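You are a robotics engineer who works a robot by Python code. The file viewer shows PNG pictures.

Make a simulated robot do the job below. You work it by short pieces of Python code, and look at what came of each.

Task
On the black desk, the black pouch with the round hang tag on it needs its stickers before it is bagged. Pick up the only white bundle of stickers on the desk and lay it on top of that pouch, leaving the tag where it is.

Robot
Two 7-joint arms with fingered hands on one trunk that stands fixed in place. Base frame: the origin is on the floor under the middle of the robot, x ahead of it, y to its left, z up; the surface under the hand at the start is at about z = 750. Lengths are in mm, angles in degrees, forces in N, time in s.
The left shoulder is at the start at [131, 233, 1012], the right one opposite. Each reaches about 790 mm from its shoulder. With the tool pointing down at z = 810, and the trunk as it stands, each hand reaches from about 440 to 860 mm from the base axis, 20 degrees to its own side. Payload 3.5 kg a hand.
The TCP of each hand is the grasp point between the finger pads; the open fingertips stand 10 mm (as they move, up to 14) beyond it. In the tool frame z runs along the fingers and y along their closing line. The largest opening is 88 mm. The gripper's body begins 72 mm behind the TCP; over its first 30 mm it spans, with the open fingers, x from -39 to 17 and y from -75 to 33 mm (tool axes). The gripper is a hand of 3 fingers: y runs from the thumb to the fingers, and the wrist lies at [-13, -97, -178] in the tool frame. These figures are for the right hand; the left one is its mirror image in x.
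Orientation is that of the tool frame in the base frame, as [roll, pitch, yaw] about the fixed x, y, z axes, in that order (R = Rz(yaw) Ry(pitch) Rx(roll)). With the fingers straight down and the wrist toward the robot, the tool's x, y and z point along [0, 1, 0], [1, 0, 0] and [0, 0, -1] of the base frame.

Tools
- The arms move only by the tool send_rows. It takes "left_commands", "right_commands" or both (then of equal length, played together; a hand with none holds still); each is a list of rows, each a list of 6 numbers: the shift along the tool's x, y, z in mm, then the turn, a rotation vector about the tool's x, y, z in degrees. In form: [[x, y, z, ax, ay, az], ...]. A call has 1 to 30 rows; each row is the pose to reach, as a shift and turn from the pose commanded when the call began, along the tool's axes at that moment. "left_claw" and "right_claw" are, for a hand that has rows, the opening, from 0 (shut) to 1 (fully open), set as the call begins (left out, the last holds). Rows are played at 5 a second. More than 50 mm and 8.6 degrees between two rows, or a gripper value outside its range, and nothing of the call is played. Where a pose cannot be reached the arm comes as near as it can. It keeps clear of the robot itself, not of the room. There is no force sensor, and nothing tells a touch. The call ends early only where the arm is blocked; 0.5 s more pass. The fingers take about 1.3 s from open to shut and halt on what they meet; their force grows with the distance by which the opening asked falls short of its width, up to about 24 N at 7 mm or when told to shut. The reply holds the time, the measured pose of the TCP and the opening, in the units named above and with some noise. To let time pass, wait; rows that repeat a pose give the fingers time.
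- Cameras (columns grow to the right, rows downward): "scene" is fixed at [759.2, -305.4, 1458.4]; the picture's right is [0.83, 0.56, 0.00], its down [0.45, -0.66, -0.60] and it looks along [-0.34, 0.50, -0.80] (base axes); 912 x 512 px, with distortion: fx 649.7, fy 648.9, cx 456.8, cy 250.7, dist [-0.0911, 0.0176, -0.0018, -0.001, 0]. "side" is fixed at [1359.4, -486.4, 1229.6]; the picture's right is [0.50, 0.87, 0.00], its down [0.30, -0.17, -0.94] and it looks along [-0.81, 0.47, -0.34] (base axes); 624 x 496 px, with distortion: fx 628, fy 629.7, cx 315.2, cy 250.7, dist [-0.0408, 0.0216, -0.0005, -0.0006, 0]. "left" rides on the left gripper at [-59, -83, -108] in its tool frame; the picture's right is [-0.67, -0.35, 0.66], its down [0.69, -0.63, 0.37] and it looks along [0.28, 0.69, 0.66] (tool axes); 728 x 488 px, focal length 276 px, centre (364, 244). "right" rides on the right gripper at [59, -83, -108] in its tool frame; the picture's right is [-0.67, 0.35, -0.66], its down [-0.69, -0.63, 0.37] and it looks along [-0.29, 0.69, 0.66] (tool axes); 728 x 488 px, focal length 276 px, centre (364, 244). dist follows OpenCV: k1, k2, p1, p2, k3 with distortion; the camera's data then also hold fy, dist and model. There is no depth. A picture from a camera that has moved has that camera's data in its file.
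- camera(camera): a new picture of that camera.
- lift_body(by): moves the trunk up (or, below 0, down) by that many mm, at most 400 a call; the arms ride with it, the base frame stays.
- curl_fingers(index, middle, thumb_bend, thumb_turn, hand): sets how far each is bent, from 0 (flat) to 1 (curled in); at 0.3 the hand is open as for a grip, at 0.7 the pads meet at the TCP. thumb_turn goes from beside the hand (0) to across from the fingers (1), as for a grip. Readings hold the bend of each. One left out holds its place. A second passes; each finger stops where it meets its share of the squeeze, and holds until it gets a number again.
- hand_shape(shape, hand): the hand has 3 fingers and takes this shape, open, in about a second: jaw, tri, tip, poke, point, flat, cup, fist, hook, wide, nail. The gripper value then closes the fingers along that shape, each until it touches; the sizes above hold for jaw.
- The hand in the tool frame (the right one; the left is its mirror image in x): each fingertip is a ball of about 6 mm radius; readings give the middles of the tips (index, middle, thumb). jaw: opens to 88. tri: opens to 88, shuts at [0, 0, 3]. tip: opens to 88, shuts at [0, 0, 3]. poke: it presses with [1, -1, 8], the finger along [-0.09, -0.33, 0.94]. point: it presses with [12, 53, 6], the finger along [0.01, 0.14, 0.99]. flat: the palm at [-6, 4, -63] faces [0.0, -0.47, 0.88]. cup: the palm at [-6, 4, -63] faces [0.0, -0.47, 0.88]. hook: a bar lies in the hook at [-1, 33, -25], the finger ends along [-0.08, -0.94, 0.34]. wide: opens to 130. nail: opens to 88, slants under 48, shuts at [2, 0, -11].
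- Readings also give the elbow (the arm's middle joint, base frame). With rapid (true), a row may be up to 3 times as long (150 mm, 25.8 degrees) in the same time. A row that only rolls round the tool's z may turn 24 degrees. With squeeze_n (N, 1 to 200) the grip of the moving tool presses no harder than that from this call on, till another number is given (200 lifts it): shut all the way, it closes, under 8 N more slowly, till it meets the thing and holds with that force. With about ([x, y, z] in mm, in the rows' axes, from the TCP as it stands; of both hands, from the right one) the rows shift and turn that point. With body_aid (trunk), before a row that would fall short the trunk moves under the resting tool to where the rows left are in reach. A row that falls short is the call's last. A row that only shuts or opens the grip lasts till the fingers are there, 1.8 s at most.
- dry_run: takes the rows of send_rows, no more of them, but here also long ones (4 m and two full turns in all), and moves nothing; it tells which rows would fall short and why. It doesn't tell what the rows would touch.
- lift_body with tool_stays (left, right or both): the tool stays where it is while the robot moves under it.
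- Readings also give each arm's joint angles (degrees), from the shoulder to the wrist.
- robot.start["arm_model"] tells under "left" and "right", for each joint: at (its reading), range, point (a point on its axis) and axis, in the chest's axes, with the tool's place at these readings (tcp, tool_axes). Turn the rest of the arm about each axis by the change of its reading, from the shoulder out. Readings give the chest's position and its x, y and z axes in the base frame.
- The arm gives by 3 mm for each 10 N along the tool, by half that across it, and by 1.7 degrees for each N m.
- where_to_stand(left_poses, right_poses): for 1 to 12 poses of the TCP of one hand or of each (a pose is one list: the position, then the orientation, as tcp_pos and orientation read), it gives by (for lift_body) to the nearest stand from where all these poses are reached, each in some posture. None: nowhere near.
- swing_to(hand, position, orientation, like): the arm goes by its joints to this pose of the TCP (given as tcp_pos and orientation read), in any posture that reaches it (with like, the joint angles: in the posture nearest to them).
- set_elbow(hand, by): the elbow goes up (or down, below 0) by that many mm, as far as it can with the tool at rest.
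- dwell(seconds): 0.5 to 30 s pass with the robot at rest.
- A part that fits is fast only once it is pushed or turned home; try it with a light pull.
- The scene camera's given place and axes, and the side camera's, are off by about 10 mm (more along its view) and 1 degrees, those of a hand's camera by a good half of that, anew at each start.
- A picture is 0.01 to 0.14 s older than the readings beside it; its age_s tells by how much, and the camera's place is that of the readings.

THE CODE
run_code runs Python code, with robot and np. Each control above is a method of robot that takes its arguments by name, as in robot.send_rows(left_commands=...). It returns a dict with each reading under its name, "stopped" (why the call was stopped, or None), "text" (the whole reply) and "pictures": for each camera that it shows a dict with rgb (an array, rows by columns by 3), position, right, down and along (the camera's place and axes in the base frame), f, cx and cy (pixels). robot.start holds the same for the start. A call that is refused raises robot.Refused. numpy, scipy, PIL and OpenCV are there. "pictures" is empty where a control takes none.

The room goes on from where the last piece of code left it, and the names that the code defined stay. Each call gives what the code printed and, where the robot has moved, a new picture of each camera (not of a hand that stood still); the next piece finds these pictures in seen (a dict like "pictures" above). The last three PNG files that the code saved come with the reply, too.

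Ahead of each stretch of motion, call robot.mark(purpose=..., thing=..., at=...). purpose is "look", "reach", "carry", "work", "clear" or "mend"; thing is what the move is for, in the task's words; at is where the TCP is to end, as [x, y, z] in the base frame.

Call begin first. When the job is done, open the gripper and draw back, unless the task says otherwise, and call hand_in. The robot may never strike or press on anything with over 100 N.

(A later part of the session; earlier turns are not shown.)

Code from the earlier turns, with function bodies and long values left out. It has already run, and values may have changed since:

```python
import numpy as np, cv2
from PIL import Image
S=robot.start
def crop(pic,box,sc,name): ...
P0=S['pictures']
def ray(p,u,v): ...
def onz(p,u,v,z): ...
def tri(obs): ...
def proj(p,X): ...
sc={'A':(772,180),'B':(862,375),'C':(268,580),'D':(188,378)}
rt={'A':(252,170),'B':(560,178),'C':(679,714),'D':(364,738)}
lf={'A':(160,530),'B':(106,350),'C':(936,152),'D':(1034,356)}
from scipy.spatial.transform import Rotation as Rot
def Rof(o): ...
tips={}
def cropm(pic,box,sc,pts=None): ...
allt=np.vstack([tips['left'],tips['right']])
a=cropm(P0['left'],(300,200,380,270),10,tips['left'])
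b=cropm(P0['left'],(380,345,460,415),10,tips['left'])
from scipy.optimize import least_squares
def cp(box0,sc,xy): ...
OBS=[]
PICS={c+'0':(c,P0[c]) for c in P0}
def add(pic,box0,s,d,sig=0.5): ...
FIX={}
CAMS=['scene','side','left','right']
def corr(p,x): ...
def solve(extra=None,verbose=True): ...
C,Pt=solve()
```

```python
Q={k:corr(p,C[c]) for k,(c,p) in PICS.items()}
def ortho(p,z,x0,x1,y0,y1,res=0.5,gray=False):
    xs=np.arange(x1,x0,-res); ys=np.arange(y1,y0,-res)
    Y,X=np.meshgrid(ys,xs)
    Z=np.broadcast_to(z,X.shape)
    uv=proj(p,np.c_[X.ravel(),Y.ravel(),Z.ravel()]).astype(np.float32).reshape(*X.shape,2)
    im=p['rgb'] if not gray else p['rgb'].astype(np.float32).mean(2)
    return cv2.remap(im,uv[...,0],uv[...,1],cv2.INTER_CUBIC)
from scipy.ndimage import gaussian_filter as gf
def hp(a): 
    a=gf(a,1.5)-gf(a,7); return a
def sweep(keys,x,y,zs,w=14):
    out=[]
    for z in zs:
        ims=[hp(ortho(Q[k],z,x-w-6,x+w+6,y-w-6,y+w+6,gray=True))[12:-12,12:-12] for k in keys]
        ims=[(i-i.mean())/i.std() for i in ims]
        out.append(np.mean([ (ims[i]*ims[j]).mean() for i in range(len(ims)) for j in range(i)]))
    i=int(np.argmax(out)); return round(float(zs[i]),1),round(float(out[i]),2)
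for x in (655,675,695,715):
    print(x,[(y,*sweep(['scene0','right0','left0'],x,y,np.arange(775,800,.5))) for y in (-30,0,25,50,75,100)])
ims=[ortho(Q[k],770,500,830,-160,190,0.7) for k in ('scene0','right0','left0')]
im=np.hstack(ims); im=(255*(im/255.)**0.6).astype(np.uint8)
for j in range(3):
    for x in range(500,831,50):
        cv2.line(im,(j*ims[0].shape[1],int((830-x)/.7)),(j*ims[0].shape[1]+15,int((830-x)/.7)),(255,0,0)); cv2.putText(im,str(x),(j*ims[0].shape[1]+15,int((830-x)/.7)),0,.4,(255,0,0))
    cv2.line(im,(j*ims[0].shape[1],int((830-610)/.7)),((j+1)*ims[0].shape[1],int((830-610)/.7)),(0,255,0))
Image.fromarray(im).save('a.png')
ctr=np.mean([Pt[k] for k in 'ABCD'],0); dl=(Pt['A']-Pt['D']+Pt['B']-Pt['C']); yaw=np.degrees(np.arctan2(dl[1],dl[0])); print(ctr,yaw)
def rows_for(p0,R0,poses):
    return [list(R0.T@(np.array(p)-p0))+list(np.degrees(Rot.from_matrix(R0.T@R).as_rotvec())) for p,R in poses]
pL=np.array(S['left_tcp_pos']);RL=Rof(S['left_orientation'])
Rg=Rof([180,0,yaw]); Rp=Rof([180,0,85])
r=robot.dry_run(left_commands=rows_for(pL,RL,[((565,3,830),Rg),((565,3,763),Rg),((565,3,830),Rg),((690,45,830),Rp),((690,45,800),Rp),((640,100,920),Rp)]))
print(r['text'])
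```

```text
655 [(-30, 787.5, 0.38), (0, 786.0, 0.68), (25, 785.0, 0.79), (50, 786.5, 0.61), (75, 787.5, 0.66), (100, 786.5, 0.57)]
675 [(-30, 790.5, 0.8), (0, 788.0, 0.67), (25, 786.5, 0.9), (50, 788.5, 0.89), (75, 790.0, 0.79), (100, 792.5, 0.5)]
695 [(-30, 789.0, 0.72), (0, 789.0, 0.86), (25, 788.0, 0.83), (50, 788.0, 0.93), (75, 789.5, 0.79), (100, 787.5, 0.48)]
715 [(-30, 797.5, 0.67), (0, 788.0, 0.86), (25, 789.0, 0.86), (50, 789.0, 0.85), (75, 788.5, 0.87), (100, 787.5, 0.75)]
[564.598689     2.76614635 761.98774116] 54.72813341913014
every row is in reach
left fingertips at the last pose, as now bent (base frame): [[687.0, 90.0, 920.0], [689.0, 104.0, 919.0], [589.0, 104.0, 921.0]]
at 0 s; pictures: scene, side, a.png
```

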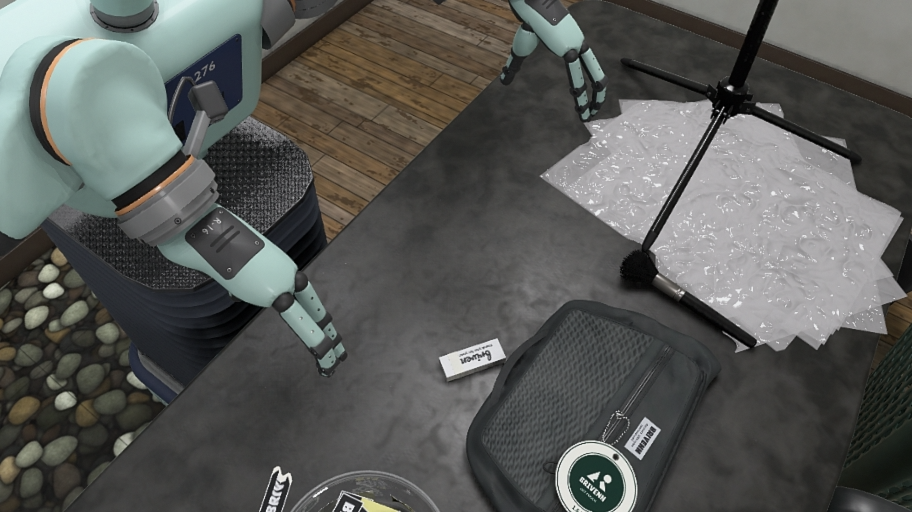

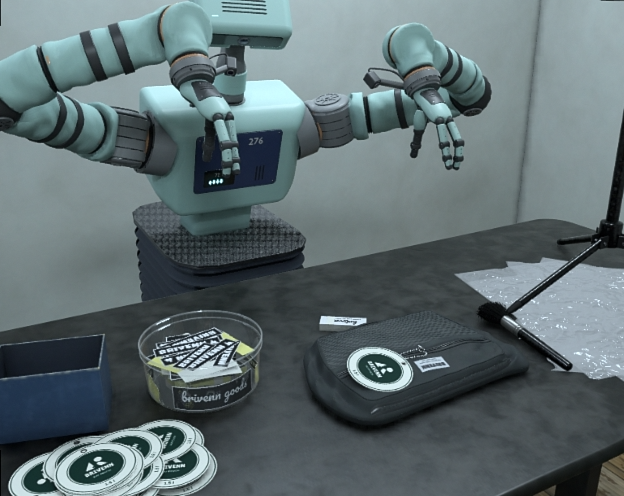

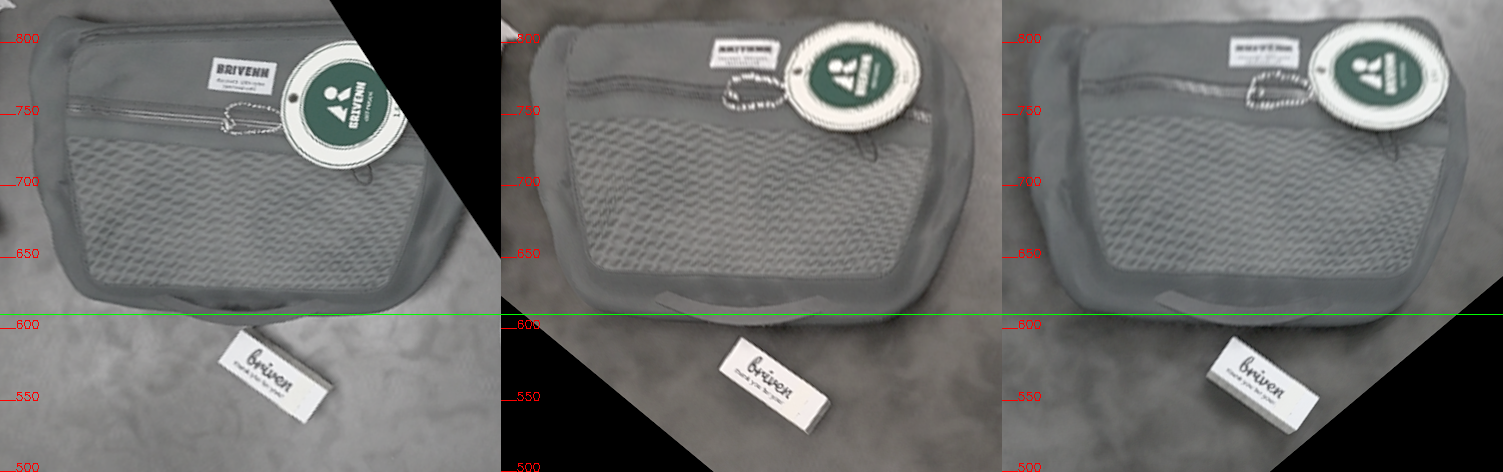

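```python
from scipy.spatial.transform import Slerp
from math import comb
cmd={'p':pL.copy(),'R':RL.copy()}
def bez(pts,t):
    n=len(pts)-1; return sum(comb(n,i)*t**i*(1-t)**(n-i)*np.array(p,float) for i,p in enumerate(pts))
def path(ctrl,R1,n,rot=(0,1)):
    pts=[cmd['p']]+list(ctrl); T=np.linspace(0,1,200); c=np.array([bez(pts,t) for t in T])
    L=np.r_[0,np.cumsum(np.linalg.norm(np.diff(c,axis=0),axis=1))]; L/=L[-1]
    sl=Slerp([0,1],Rot.from_matrix([cmd['R'],R1])); out=[]
    for i in range(1,n+1):
        u=i/n; s=u*u*(3-2*u); t=np.interp(s,L,T); a=np.clip((s-rot[0])/(rot[1]-rot[0]),0,1)
        out.append((bez(pts,t),sl(a).as_matrix()))
    return out
def go(poses,**kw):
    r=robot.send_rows(left_commands=rows_for(cmd['p'],cmd['R'],poses),**kw)
    cmd['p'],cmd['R']=np.array(poses[-1][0]),poses[-1][1]
    print({k:r[k] for k in ('stopped','t','left_tcp_pos','left_orientation','left_width','left_fingertips','left_elbow','chest position')})
    return r
ux=Rg[:,0]; uy=Rg[:,1]
G=ctr-4*ux; G[2]=805
robot.mark(purpose='reach',thing='white bundle of stickers',at=[float(G[0]),float(G[1]),763.0])
ps=path([(550,60,950),(G[0],G[1],890),G],Rg,11,rot=(0,0.9))
r1=go(ps,left_claw=0.48)
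print(G)
```

```text
{'stopped': None, 't': 3.3, 'left_tcp_pos': [561.8, -0.5, 806.9], 'left_orientation': [179.9, 0.0, 55.1], 'left_width': 42.0, 'left_fingertips': [[-5.5, 27.3, 2.9], [8.7, 27.0, 3.3], [-0.8, -28.2, 3.2]], 'left_elbow': [400.5, 330.0, 913.5], 'chest position': [73.4, -0.9, 1008.4]}
[ 5.62288862e+02 -4.99538577e-01  8.05000000e+02]
at 3 s; pictures: scene, left, side
```

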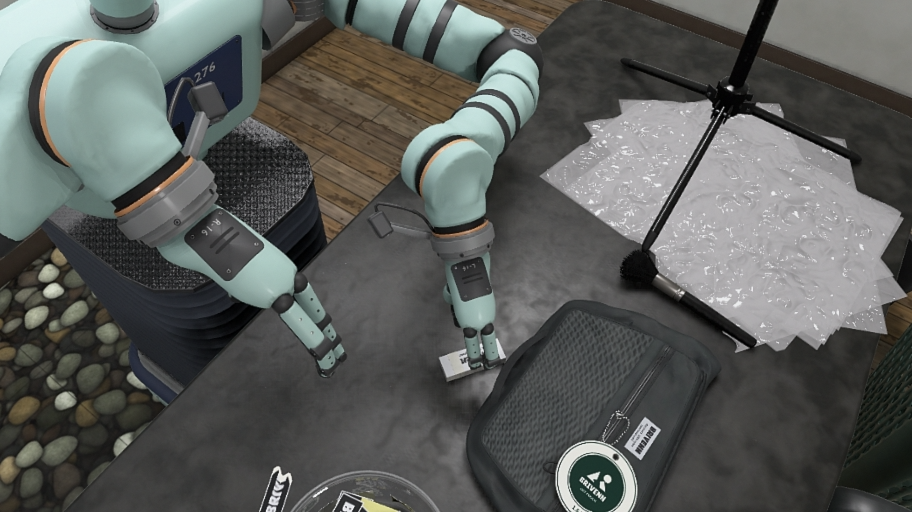

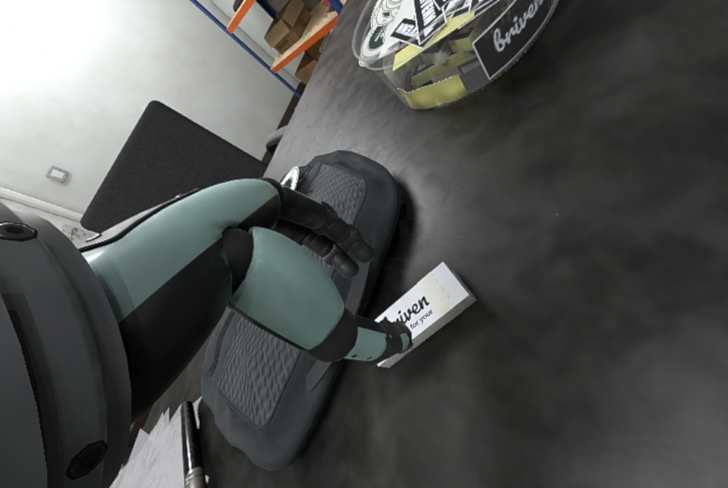

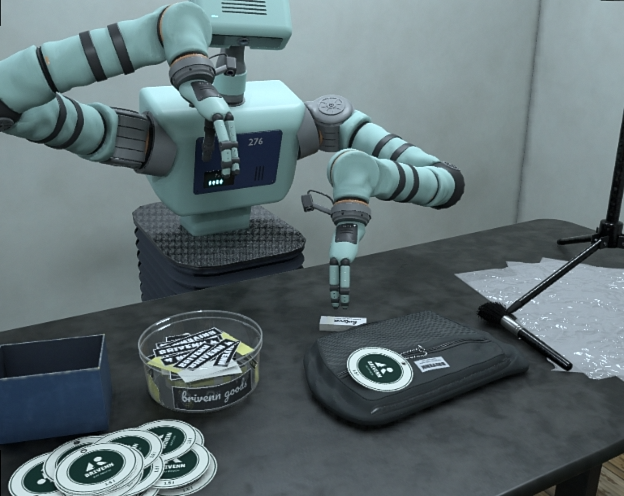

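```python
P1=dict(seen); rr=robot.camera(camera='right'); P1['right']=rr['pictures']['right']
print({k:rr[k] for k in ('left_tcp_pos','left_orientation','left_fingertips','right_tcp_pos')})
def tipsof(r,h='left'): return np.array(r[h+'_tcp_pos'])+np.array(r[h+'_fingertips'])@Rof(r[h+'_orientation']).T
t1=tipsof(rr); print(t1)
Q1={c:corr(P1[c],C[c]) for c in P1}
pts=np.vstack([t1]+[Pt[k] for k in ('A','B','C','D','Ab','Cb','Db')])
Image.fromarray((255*(cropm(Q1['left'],(320,220,490,380),7,pts)/255.)**.7).astype(np.uint8)).save('a.png')
a=cropm(Q1['side'],(305,270,385,340),10,pts); b=cropm(Q1['scene'],(430,315,510,385),10,pts)
Image.fromarray(np.hstack([a,b])).save('b.png')
Image.fromarray((255*(cropm(Q1['right'],(20,100,180,260),7,pts)/255.)**.7).astype(np.uint8)).save('c.png')
```

```text
Traceback (most recent call last):
  File "code8", line 3, in <module>
    print({k:rr[k] for k in ('left_tcp_pos','left_orientation','left_fingertips','right_tcp_pos')})
             ~~^^^
KeyError: 'left_tcp_pos'
at 3 s; pictures: none, as the robot has not moved
```

```python
def tipsof(r,h='left'): return np.array(r[h+'_tcp_pos'])+np.array(r[h+'_fingertips'])@Rof(r[h+'_orientation']).T
t1=tipsof(r1); print(t1, P1['left']['position'], P1['right']['position'])
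Q1={c:corr(P1[c],C[c]) for c in P1}
pts=np.vstack([t1]+[Pt[k] for k in ('A','B','C','D','Ab','Cb','Db')])
Image.fromarray((255*(cropm(Q1['left'],(320,220,490,380),7,pts)/255.)**.7).astype(np.uint8)).save('a.png')
a=cropm(Q1['side'],(305,270,385,340),10,pts); b=cropm(Q1['scene'],(430,315,510,385),10,pts)
Image.fromarray(np.hstack([a,b])).save('b.png')
Image.fromarray((255*(cropm(Q1['right'],(20,100,180,260),7,pts)/255.)**.7).astype(np.uint8)).save('c.png')
```

```text
[[581.04746096 -20.63328976 804.04765188]
 [588.92645975  -8.81588906 803.64712889]
 [538.21861622  14.97517209 803.65078661]] [ 4.587e+02 -8.000e-01  9.165e+02] [ 419.8 -116.1 1135.8]
at 3 s; pictures: a.png, b.png, c.png
```

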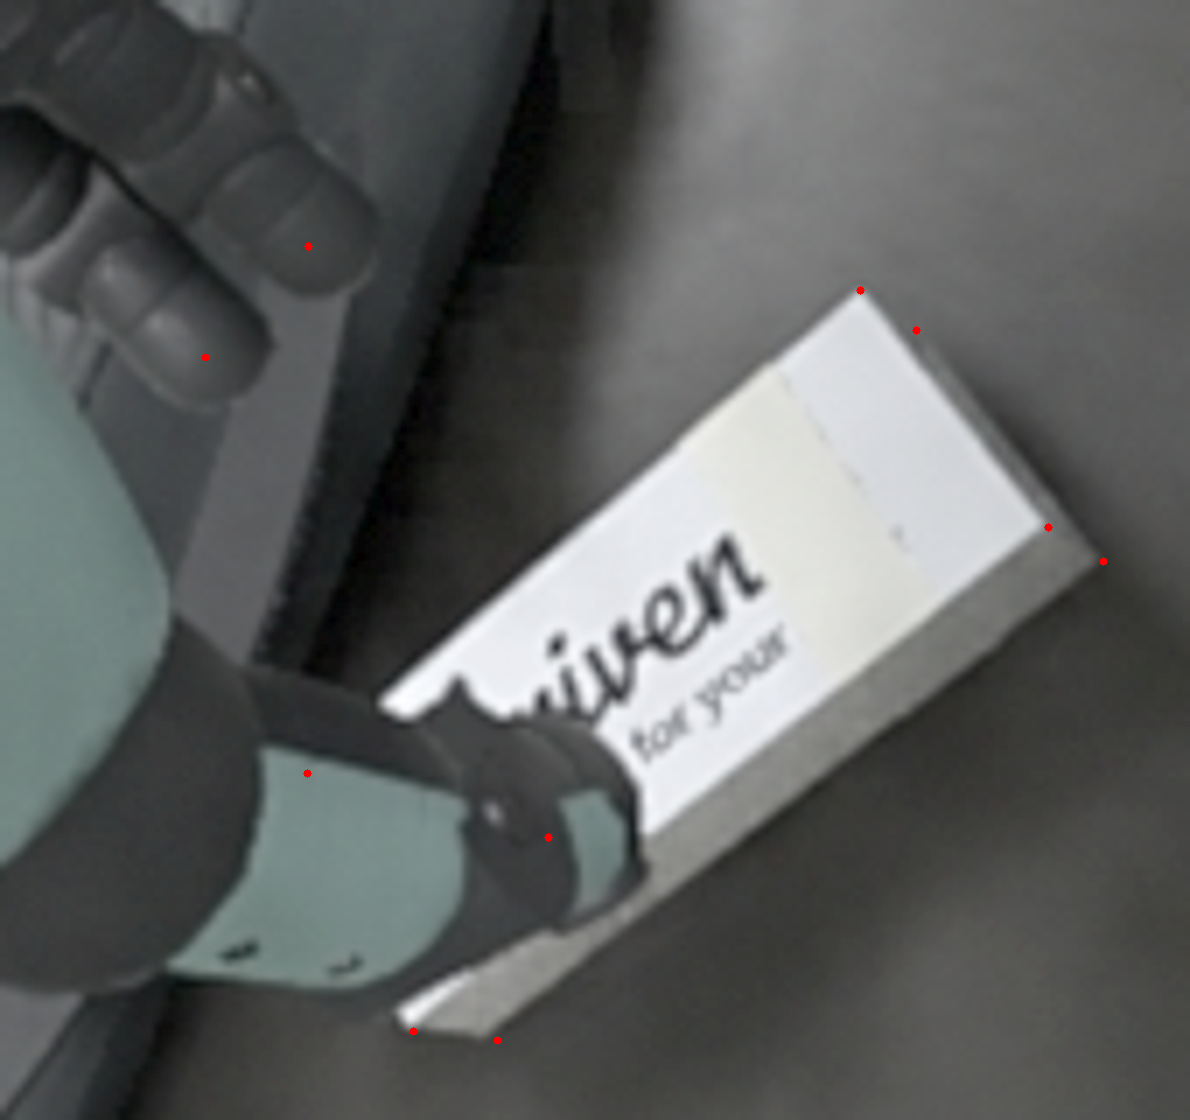

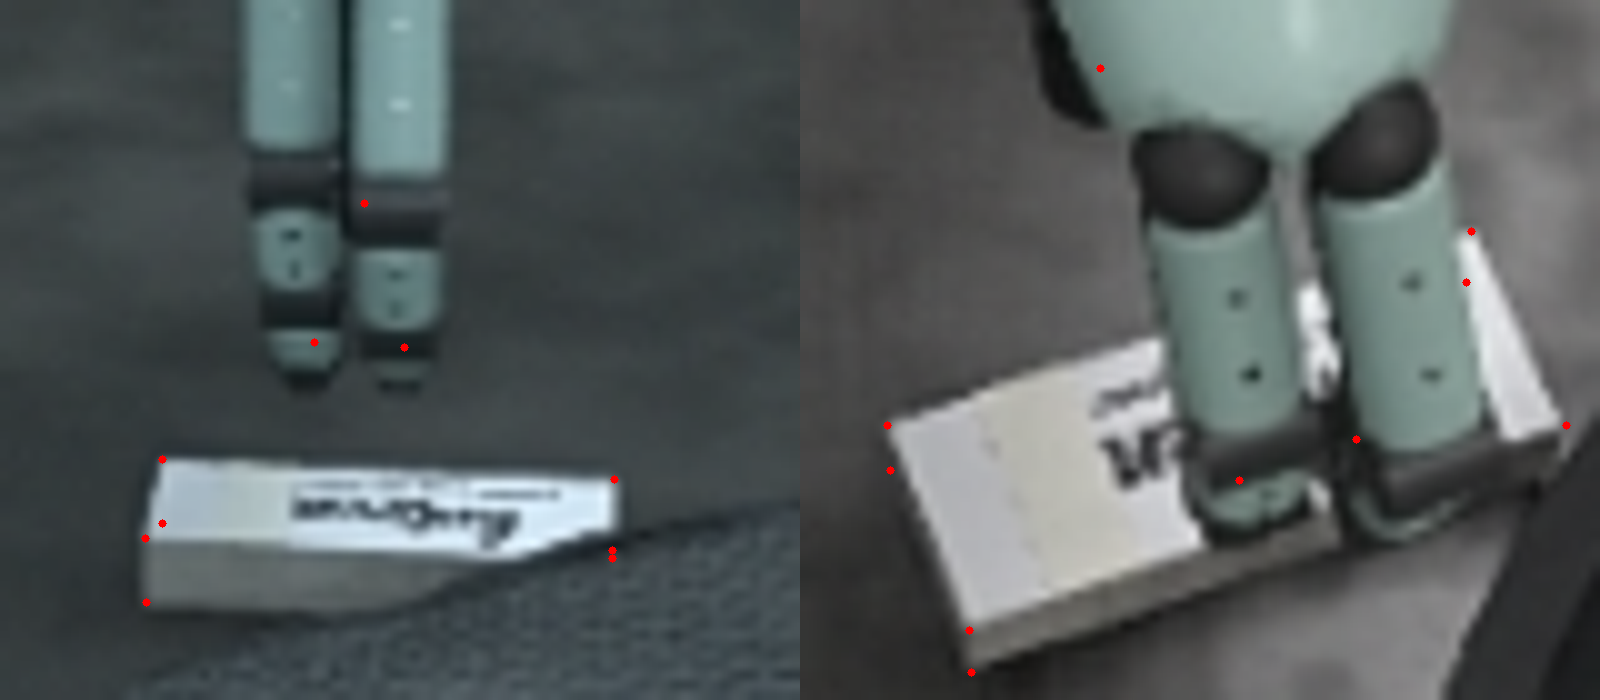

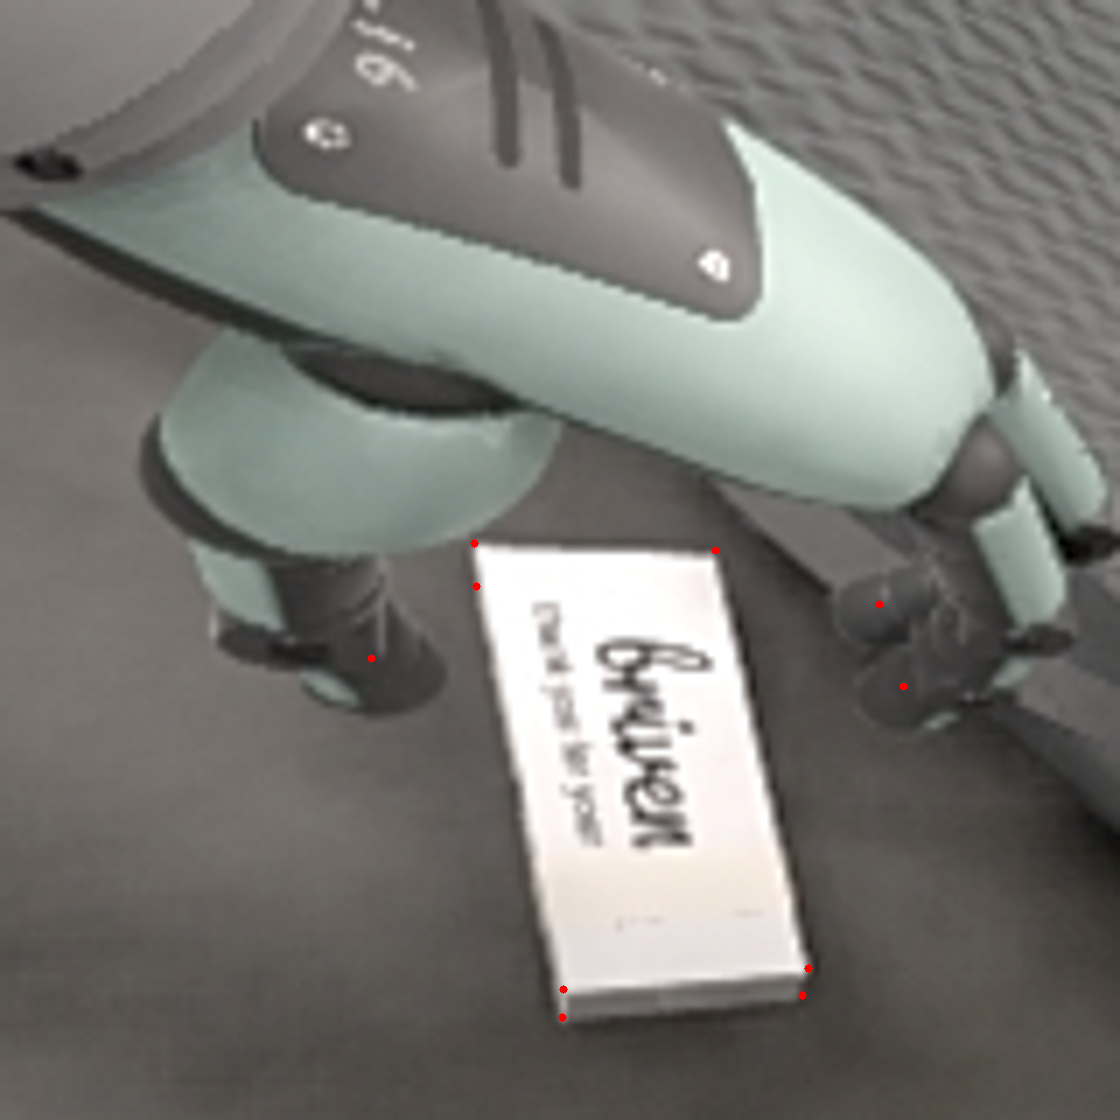

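```python
for c in P1: PICS[c+'1']=(c,P1[c])
for i,n in enumerate('imt'): FIX['l'+n+'1']=t1[i]
add('left1',(320,220),7,{'C':(861,288),'D':(1044,521),'Db':(1102,560),'Cb':(920,330),'A':(396,1015),'Ab':(487,1038)},0.7)
add('left1',(320,220),7,{'li1':(315,235),'lm1':(208,346)},1.0)
add('side1',(305,270),10,{'li1':(305,352),'lm1':(400,356)},0.7)
add('right1',(20,100),7,{'li1':(900,690),'lm1':(872,606),'lt1':(395,670)},1.0)
add('right1',(20,100),7,{'A':(475,545),'B':(715,553),'C':(810,970),'D':(565,991)},0.5)
C,Pt=solve()
ctr=np.mean([Pt[k] for k in 'ABCD'],0); dl=(Pt['A']-Pt['D']+Pt['B']-Pt['C']); print(ctr,np.degrees(np.arctan2(dl[1],dl[0])))
Q={k:corr(p,C[c]) for k,(c,p) in PICS.items()}
# finger joints (outer side)
for nm,s_,r_,c_ in (('idx dip',(300,310),(985,700),None),('idx pip',(297,185),(1065,640),(440,445)),('mid pip',(398,222),(1125,535),(640,475))):
    ob=[(Q['side1'],*cp((305,270),10,s_)),(Q['right1'],*cp((20,100),7,r_))]
    if c_: ob.append((Q['scene1'],*cp((430,315),10,c_)))
    X,e=tri(ob); print(nm,X.round(1),e,(Rof(r1['left_orientation']).T@(X-r1['left_tcp_pos'])).round(1))
ims=[]
for z in (766,772):
    row=[]
    for k in ('scene0','right0','left0','left1'):
        im=ortho(Q[k],z,570,650,-50,40,0.25); im=(255*np.clip(im/170.,0,1)**0.8).astype(np.uint8)
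        for x in range(580,641,10):
            cv2.line(im,(0,int((650-x)*4)),(360,int((650-x)*4)),(255,0,0) if x==600 else (0,120,255))
        cv2.line(im,(160,0),(160,320),(255,0,0)); row.append(im)
    ims.append(np.hstack(row))
Image.fromarray(np.vstack(ims)).save('a.png')
```

```text
scene [-3.51 -1.41  5.   -0.1  -0.05  0.21]
side [-8.15 -0.8  10.29 -0.23 -0.41  0.  ]
left [-0.86  2.57  0.32  0.1  -0.11 -0.42]
right [ 7.22  2.13 11.24 -0.36 -0.4   0.26]
A [574.9  41.8 763.1] [0.6 0.4 0.7]
Ab [574.9  41.8 750.2] [0.6 0.5 1. ]
B [598.2  25.7 763. ] [0.6 0.5 0.7]
C [554.4 -35.8 762.9] [0.5 0.4 0.7]
Cb [554.4 -35.8 750.8] [0.6 0.4 0.8]
D [531.2 -19.4 763. ] [0.5 0.4 0.7]
Db [531.2 -19.3 751. ] [0.6 0.4 1.1]
H [761.3 -23.1 791.3] [0.8 0.7 0.9]
L1 [767.9  36.4 787.7] [0.8 0.8 0.9]
L2 [789.2  34.6 784. ] [0.8 0.8 0.9]
L3 [785.1 -10.1 786.5] [0.8 0.8 0.9]
L4 [763.9  -7.8 790.9] [0.8 0.7 0.9]
M1 [638.6 116.8 783.9] [1.5 1.6 2.3]
M2 [634.  -83.8 784.4] [1.4 1.2 2. ]
M3 [733.9 134.1 783.7] [1.7 1.8 2.4]
M4 [ 715.4 -108.7  782.7] [1.7 1.5 2.3]
O [764.6 -48.4 790.7] [0.8 0.7 0.9]
big [('right0', 'rt0', [1.0, -2.4]), ('left0', 'lt0', [-0.8, -2.0]), ('left1', 'A', [1.7, 2.1]), ('right1', 'lt1', [-2.9, -0.8])]
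[564.69645797   3.05834674 762.99499638] 54.521964427324086
idx dip [585.2 -27.9 812.7] [2.4, 2.4] [-9.1 34.8 -5.8]
idx pip [588.4 -31.9 836.4] [3.2, 4.0, 1.5] [-10.5  39.8 -29.5]
mid pip [607.7 -24.  836.5] [1.8, 3.5, 2.1] [  7.   51.2 -29.5]
at 3 s; pictures: a.png
```

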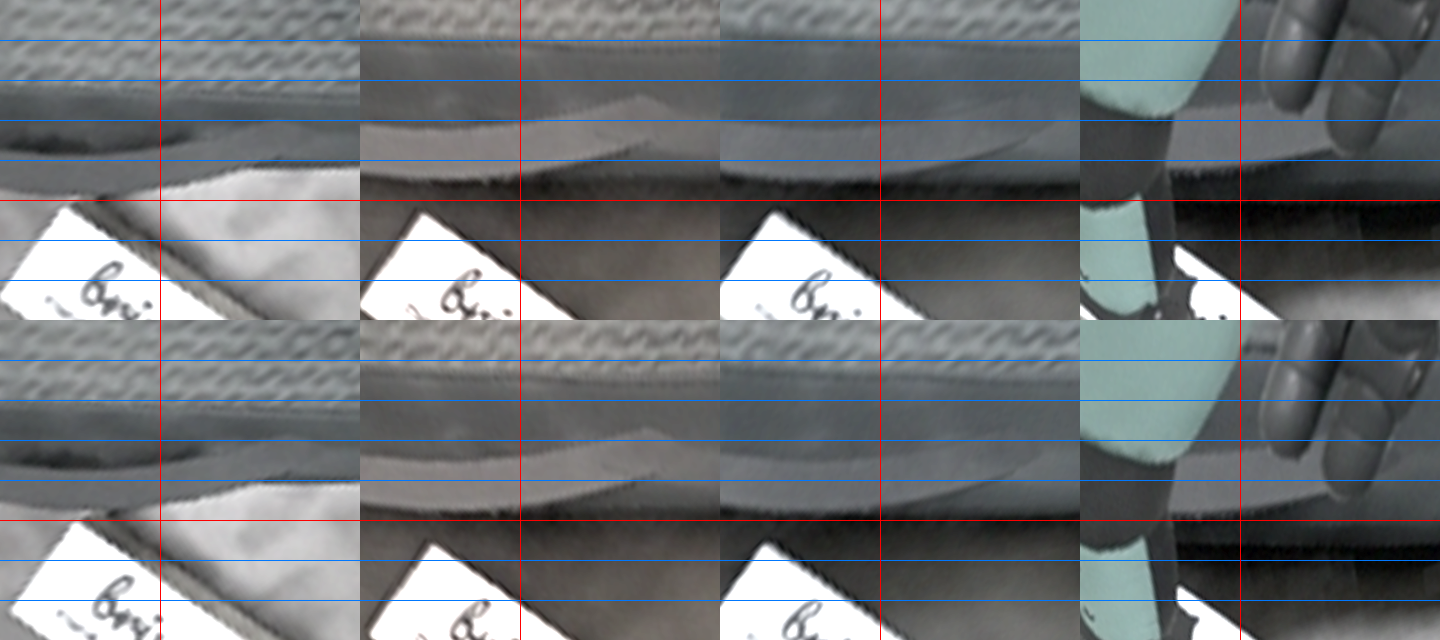

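```python
G2=ctr-8*ux-1.0*uy; G2[2]=760.0
robot.mark(purpose='reach',thing='white bundle of stickers',at=[float(v) for v in G2])
ps=path([(G2[0],G2[1],795),(G2[0],G2[1],785),G2],Rg,6)
r2=go(ps,left_claw=0.435)
print(G2,tipsof(r2).round(1))
```

```text
{'stopped': None, 't': 4.8, 'left_tcp_pos': [557.5, -1.7, 762.7], 'left_orientation': [179.9, 0.0, 55.1], 'left_width': 38.2, 'left_fingertips': [[-5.5, 25.5, 3.0], [9.2, 25.4, 2.6], [0.2, -26.2, 1.5]], 'left_elbow': [390.9, 327.3, 888.3], 'chest position': [73.4, -0.8, 1008.4]}
[559.26038222  -2.8955663  760.        ] [[575.3 -20.8 759.7]
 [583.6  -8.7 760.1]
 [536.1  13.5 761.2]]
at 5 s; pictures: scene, left, side
```

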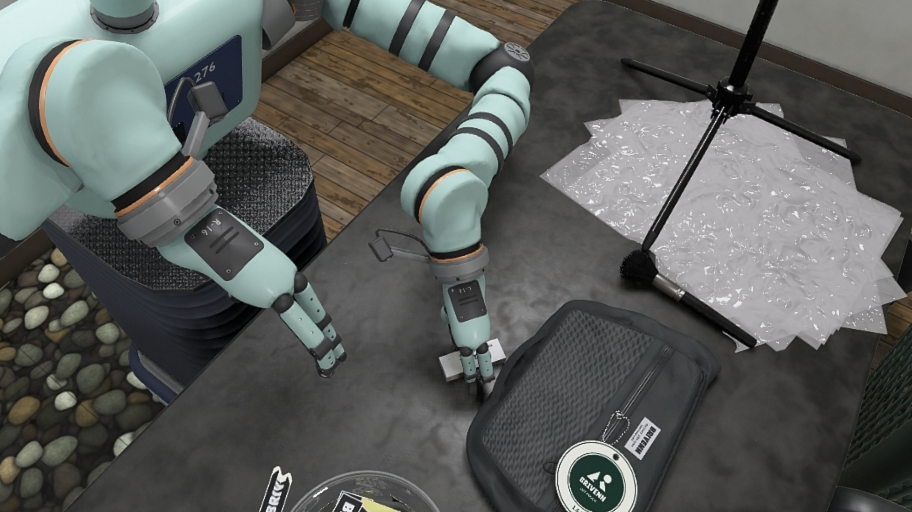

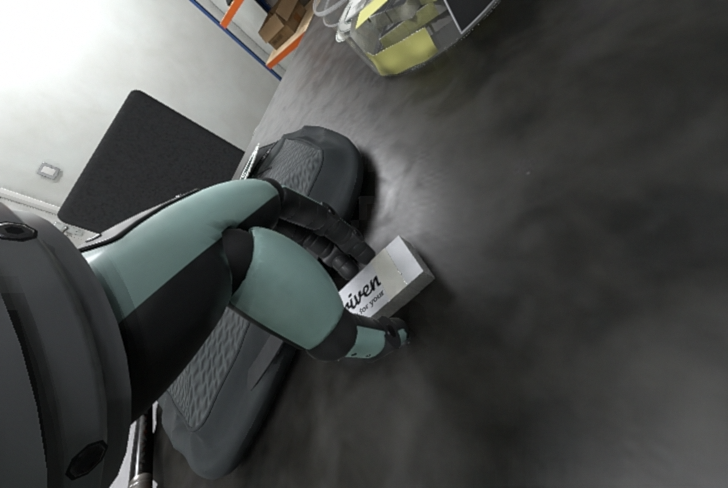

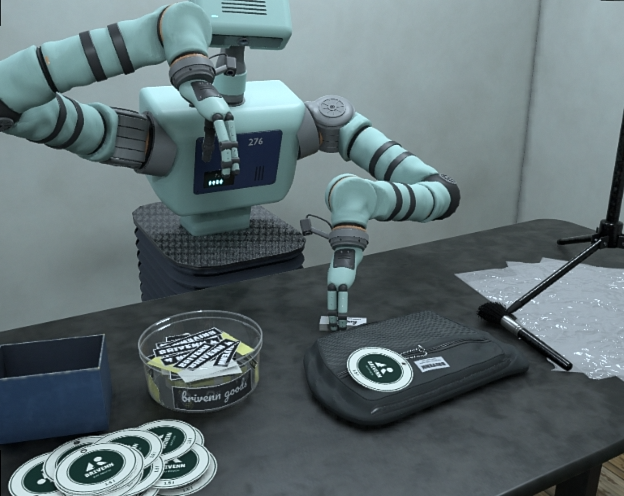

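```python
P2=dict(seen); P2['right']=robot.camera(camera='right')['pictures']['right']
t2=tipsof(r2)
Q2={c:corr(P2[c],C[c]) for c in P2}
pts=np.vstack([t2]+[Pt[k] for k in ('A','B','C','D','Ab','Cb','Db')])
gam=lambda a,g=.6:(255*(a/255.)**g).astype(np.uint8)
Image.fromarray(gam(cropm(Q2['left'],(290,210,460,380),7,pts))).save('a.png')
a=cropm(Q2['side'],(305,280,385,350),10,pts); b=cropm(Q2['scene'],(430,330,520,400),10,pts)
Image.fromarray(gam(np.hstack([a,b]))).save('b.png')
Image.fromarray(gam(cropm(Q2['right'],(40,130,180,260),7,pts))).save('c.png')
print(P2['left']['position'],P2['left']['age_s'])
```

```text
[455.8  -2.6 871.2] 0.047
at 5 s; pictures: a.png, b.png, c.png
```

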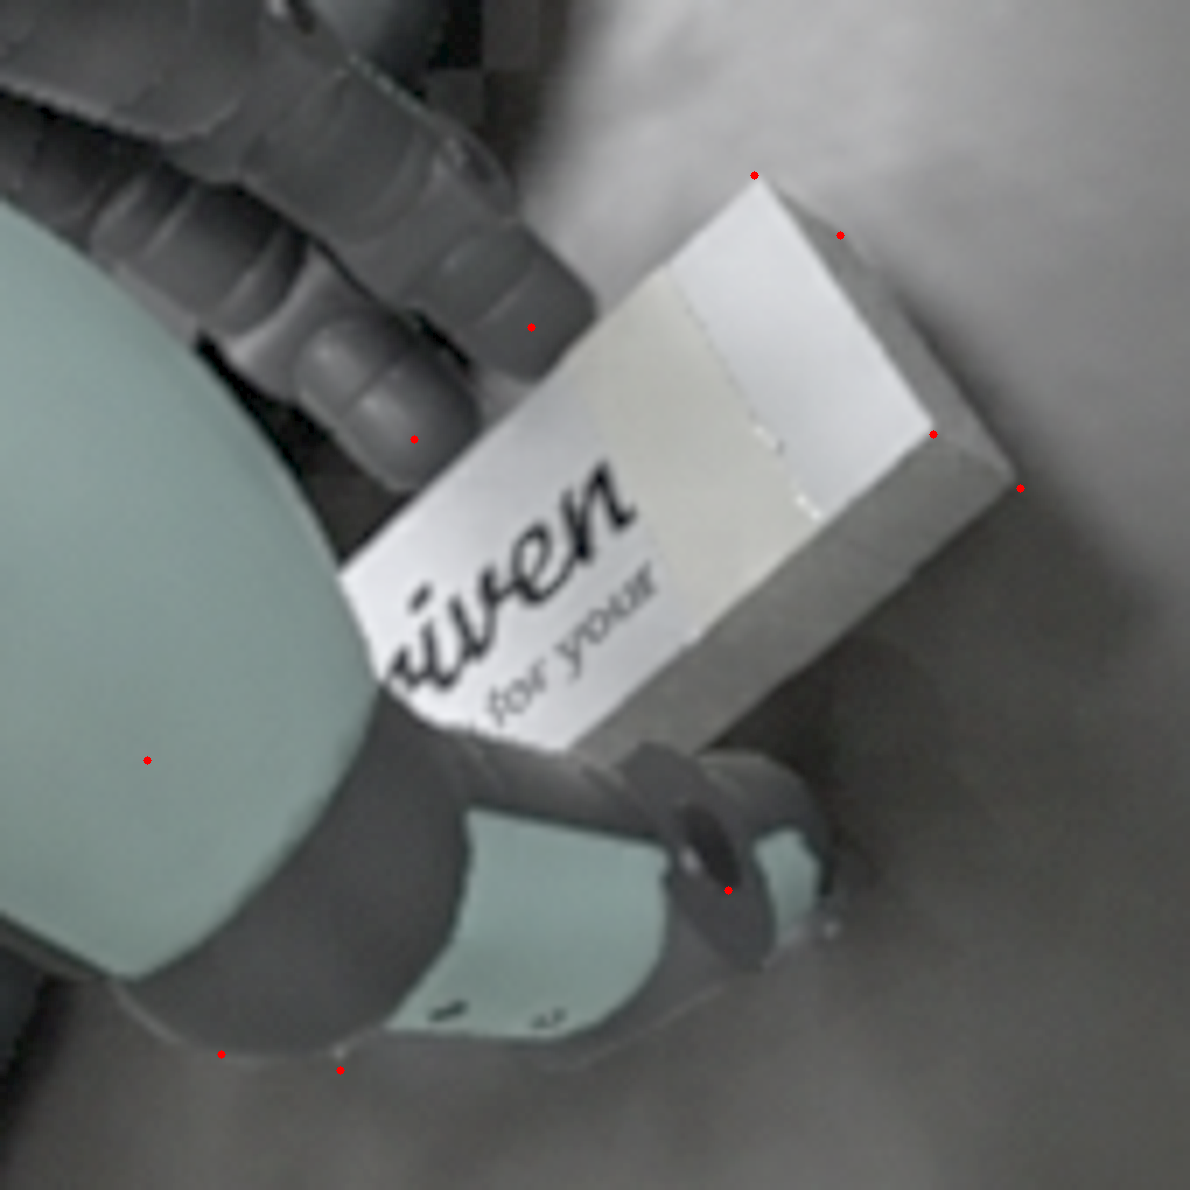

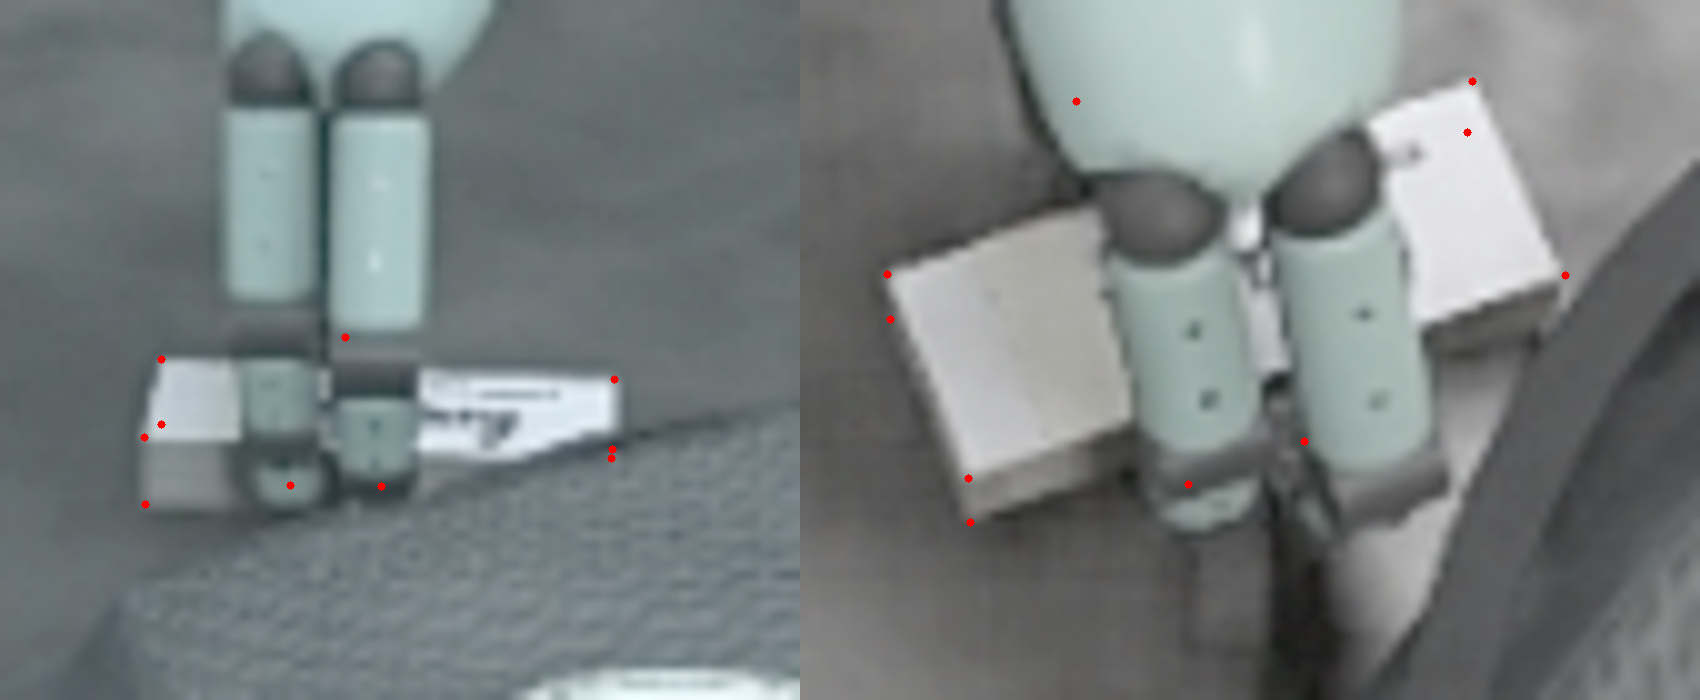

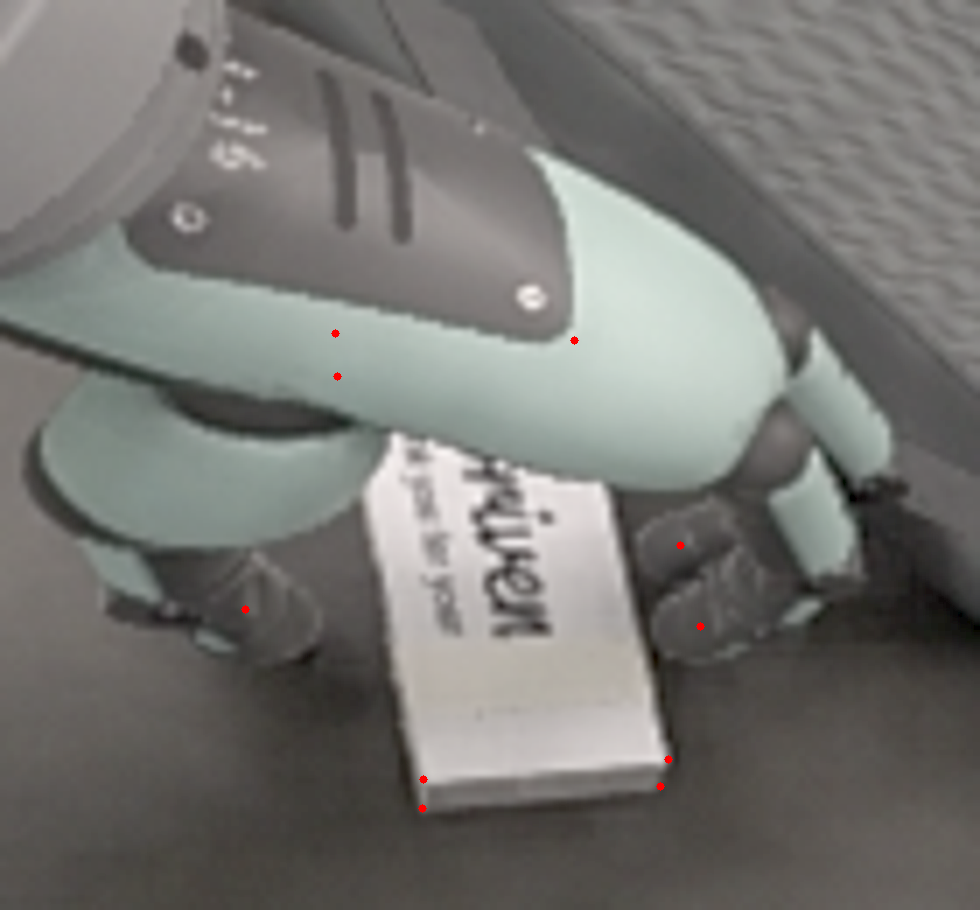

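```python
robot.mark(purpose='reach',thing='white bundle of stickers',at=[float(v) for v in G2])
r3=go([(cmd['p'].copy(),cmd['R'])],left_claw=0.0,squeeze_n=10)
print(tipsof(r3).round(1))
```

```text
{'stopped': None, 't': 6.5, 'left_tcp_pos': [557.4, -1.7, 762.8], 'left_orientation': [179.9, 0.0, 55.1], 'left_width': 24.7, 'left_fingertips': [[-5.2, 16.7, 3.5], [8.7, 17.3, 3.1], [-0.1, -19.0, 2.0]], 'left_elbow': [390.9, 327.3, 888.3], 'chest position': [73.4, -0.9, 1008.4]}
[[568.1 -15.5 759.3]
 [576.6  -4.5 759.7]
 [541.8   9.1 760.8]]
at 7 s; pictures: scene, left, side
```

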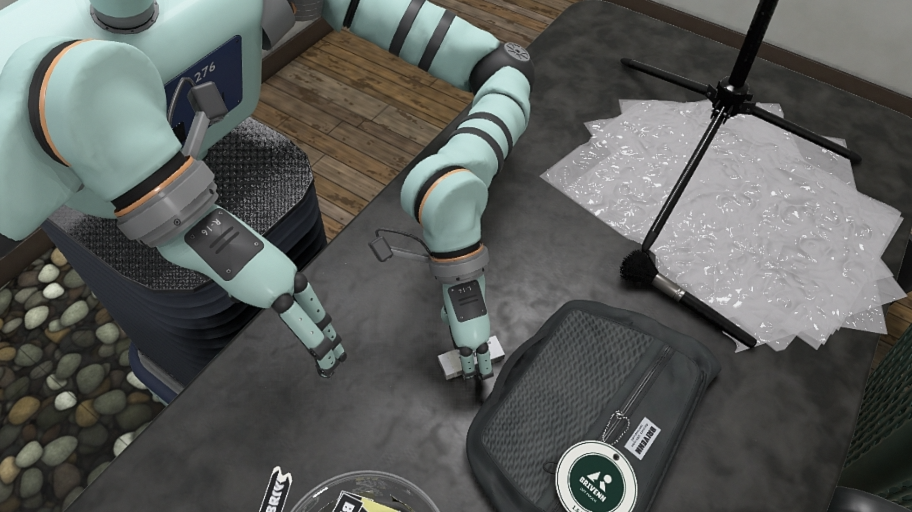

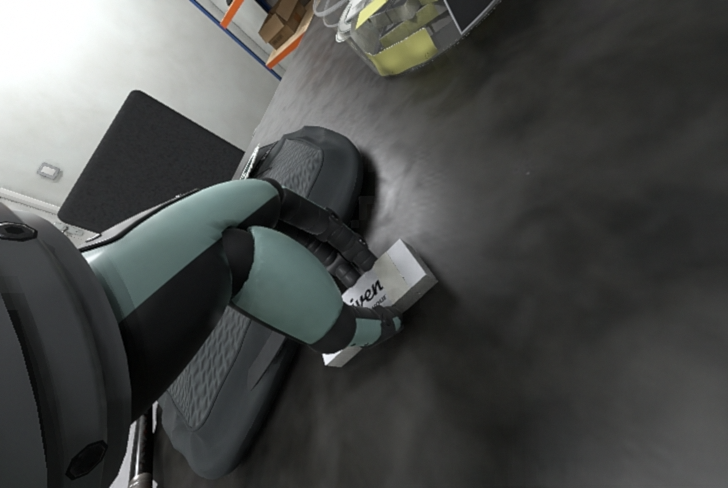

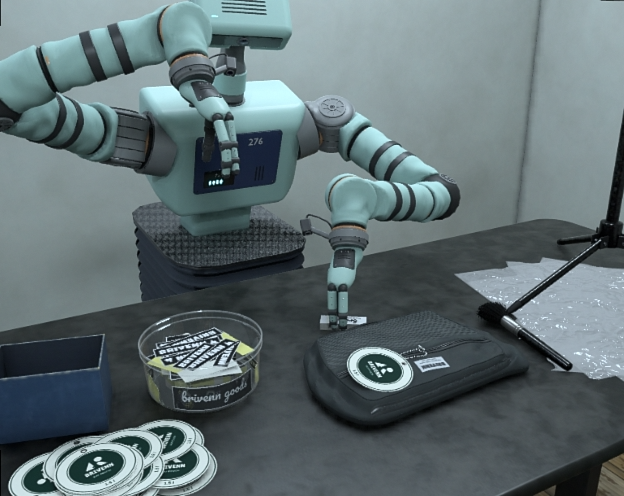

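```python
P3=dict(seen); P3['right']=robot.camera(camera='right')['pictures']['right']
t3=tipsof(r3)
Q3={c:corr(P3[c],C[c]) for c in P3}
pts=np.vstack([t3]+[Pt[k] for k in ('A','B','C','D','Ab','Cb','Db')])
Image.fromarray(gam(cropm(Q3['left'],(290,210,460,380),7,pts))).save('a.png')
a=cropm(Q3['side'],(305,280,385,350),10,pts); b=cropm(Q3['scene'],(430,330,520,400),10,pts)
Image.fromarray(gam(np.hstack([a,b]))).save('b.png')
Image.fromarray(gam(cropm(Q3['right'],(40,130,180,260),7,pts))).save('c.png')
```

```text
at 7 s; pictures: a.png, b.png, c.png
```

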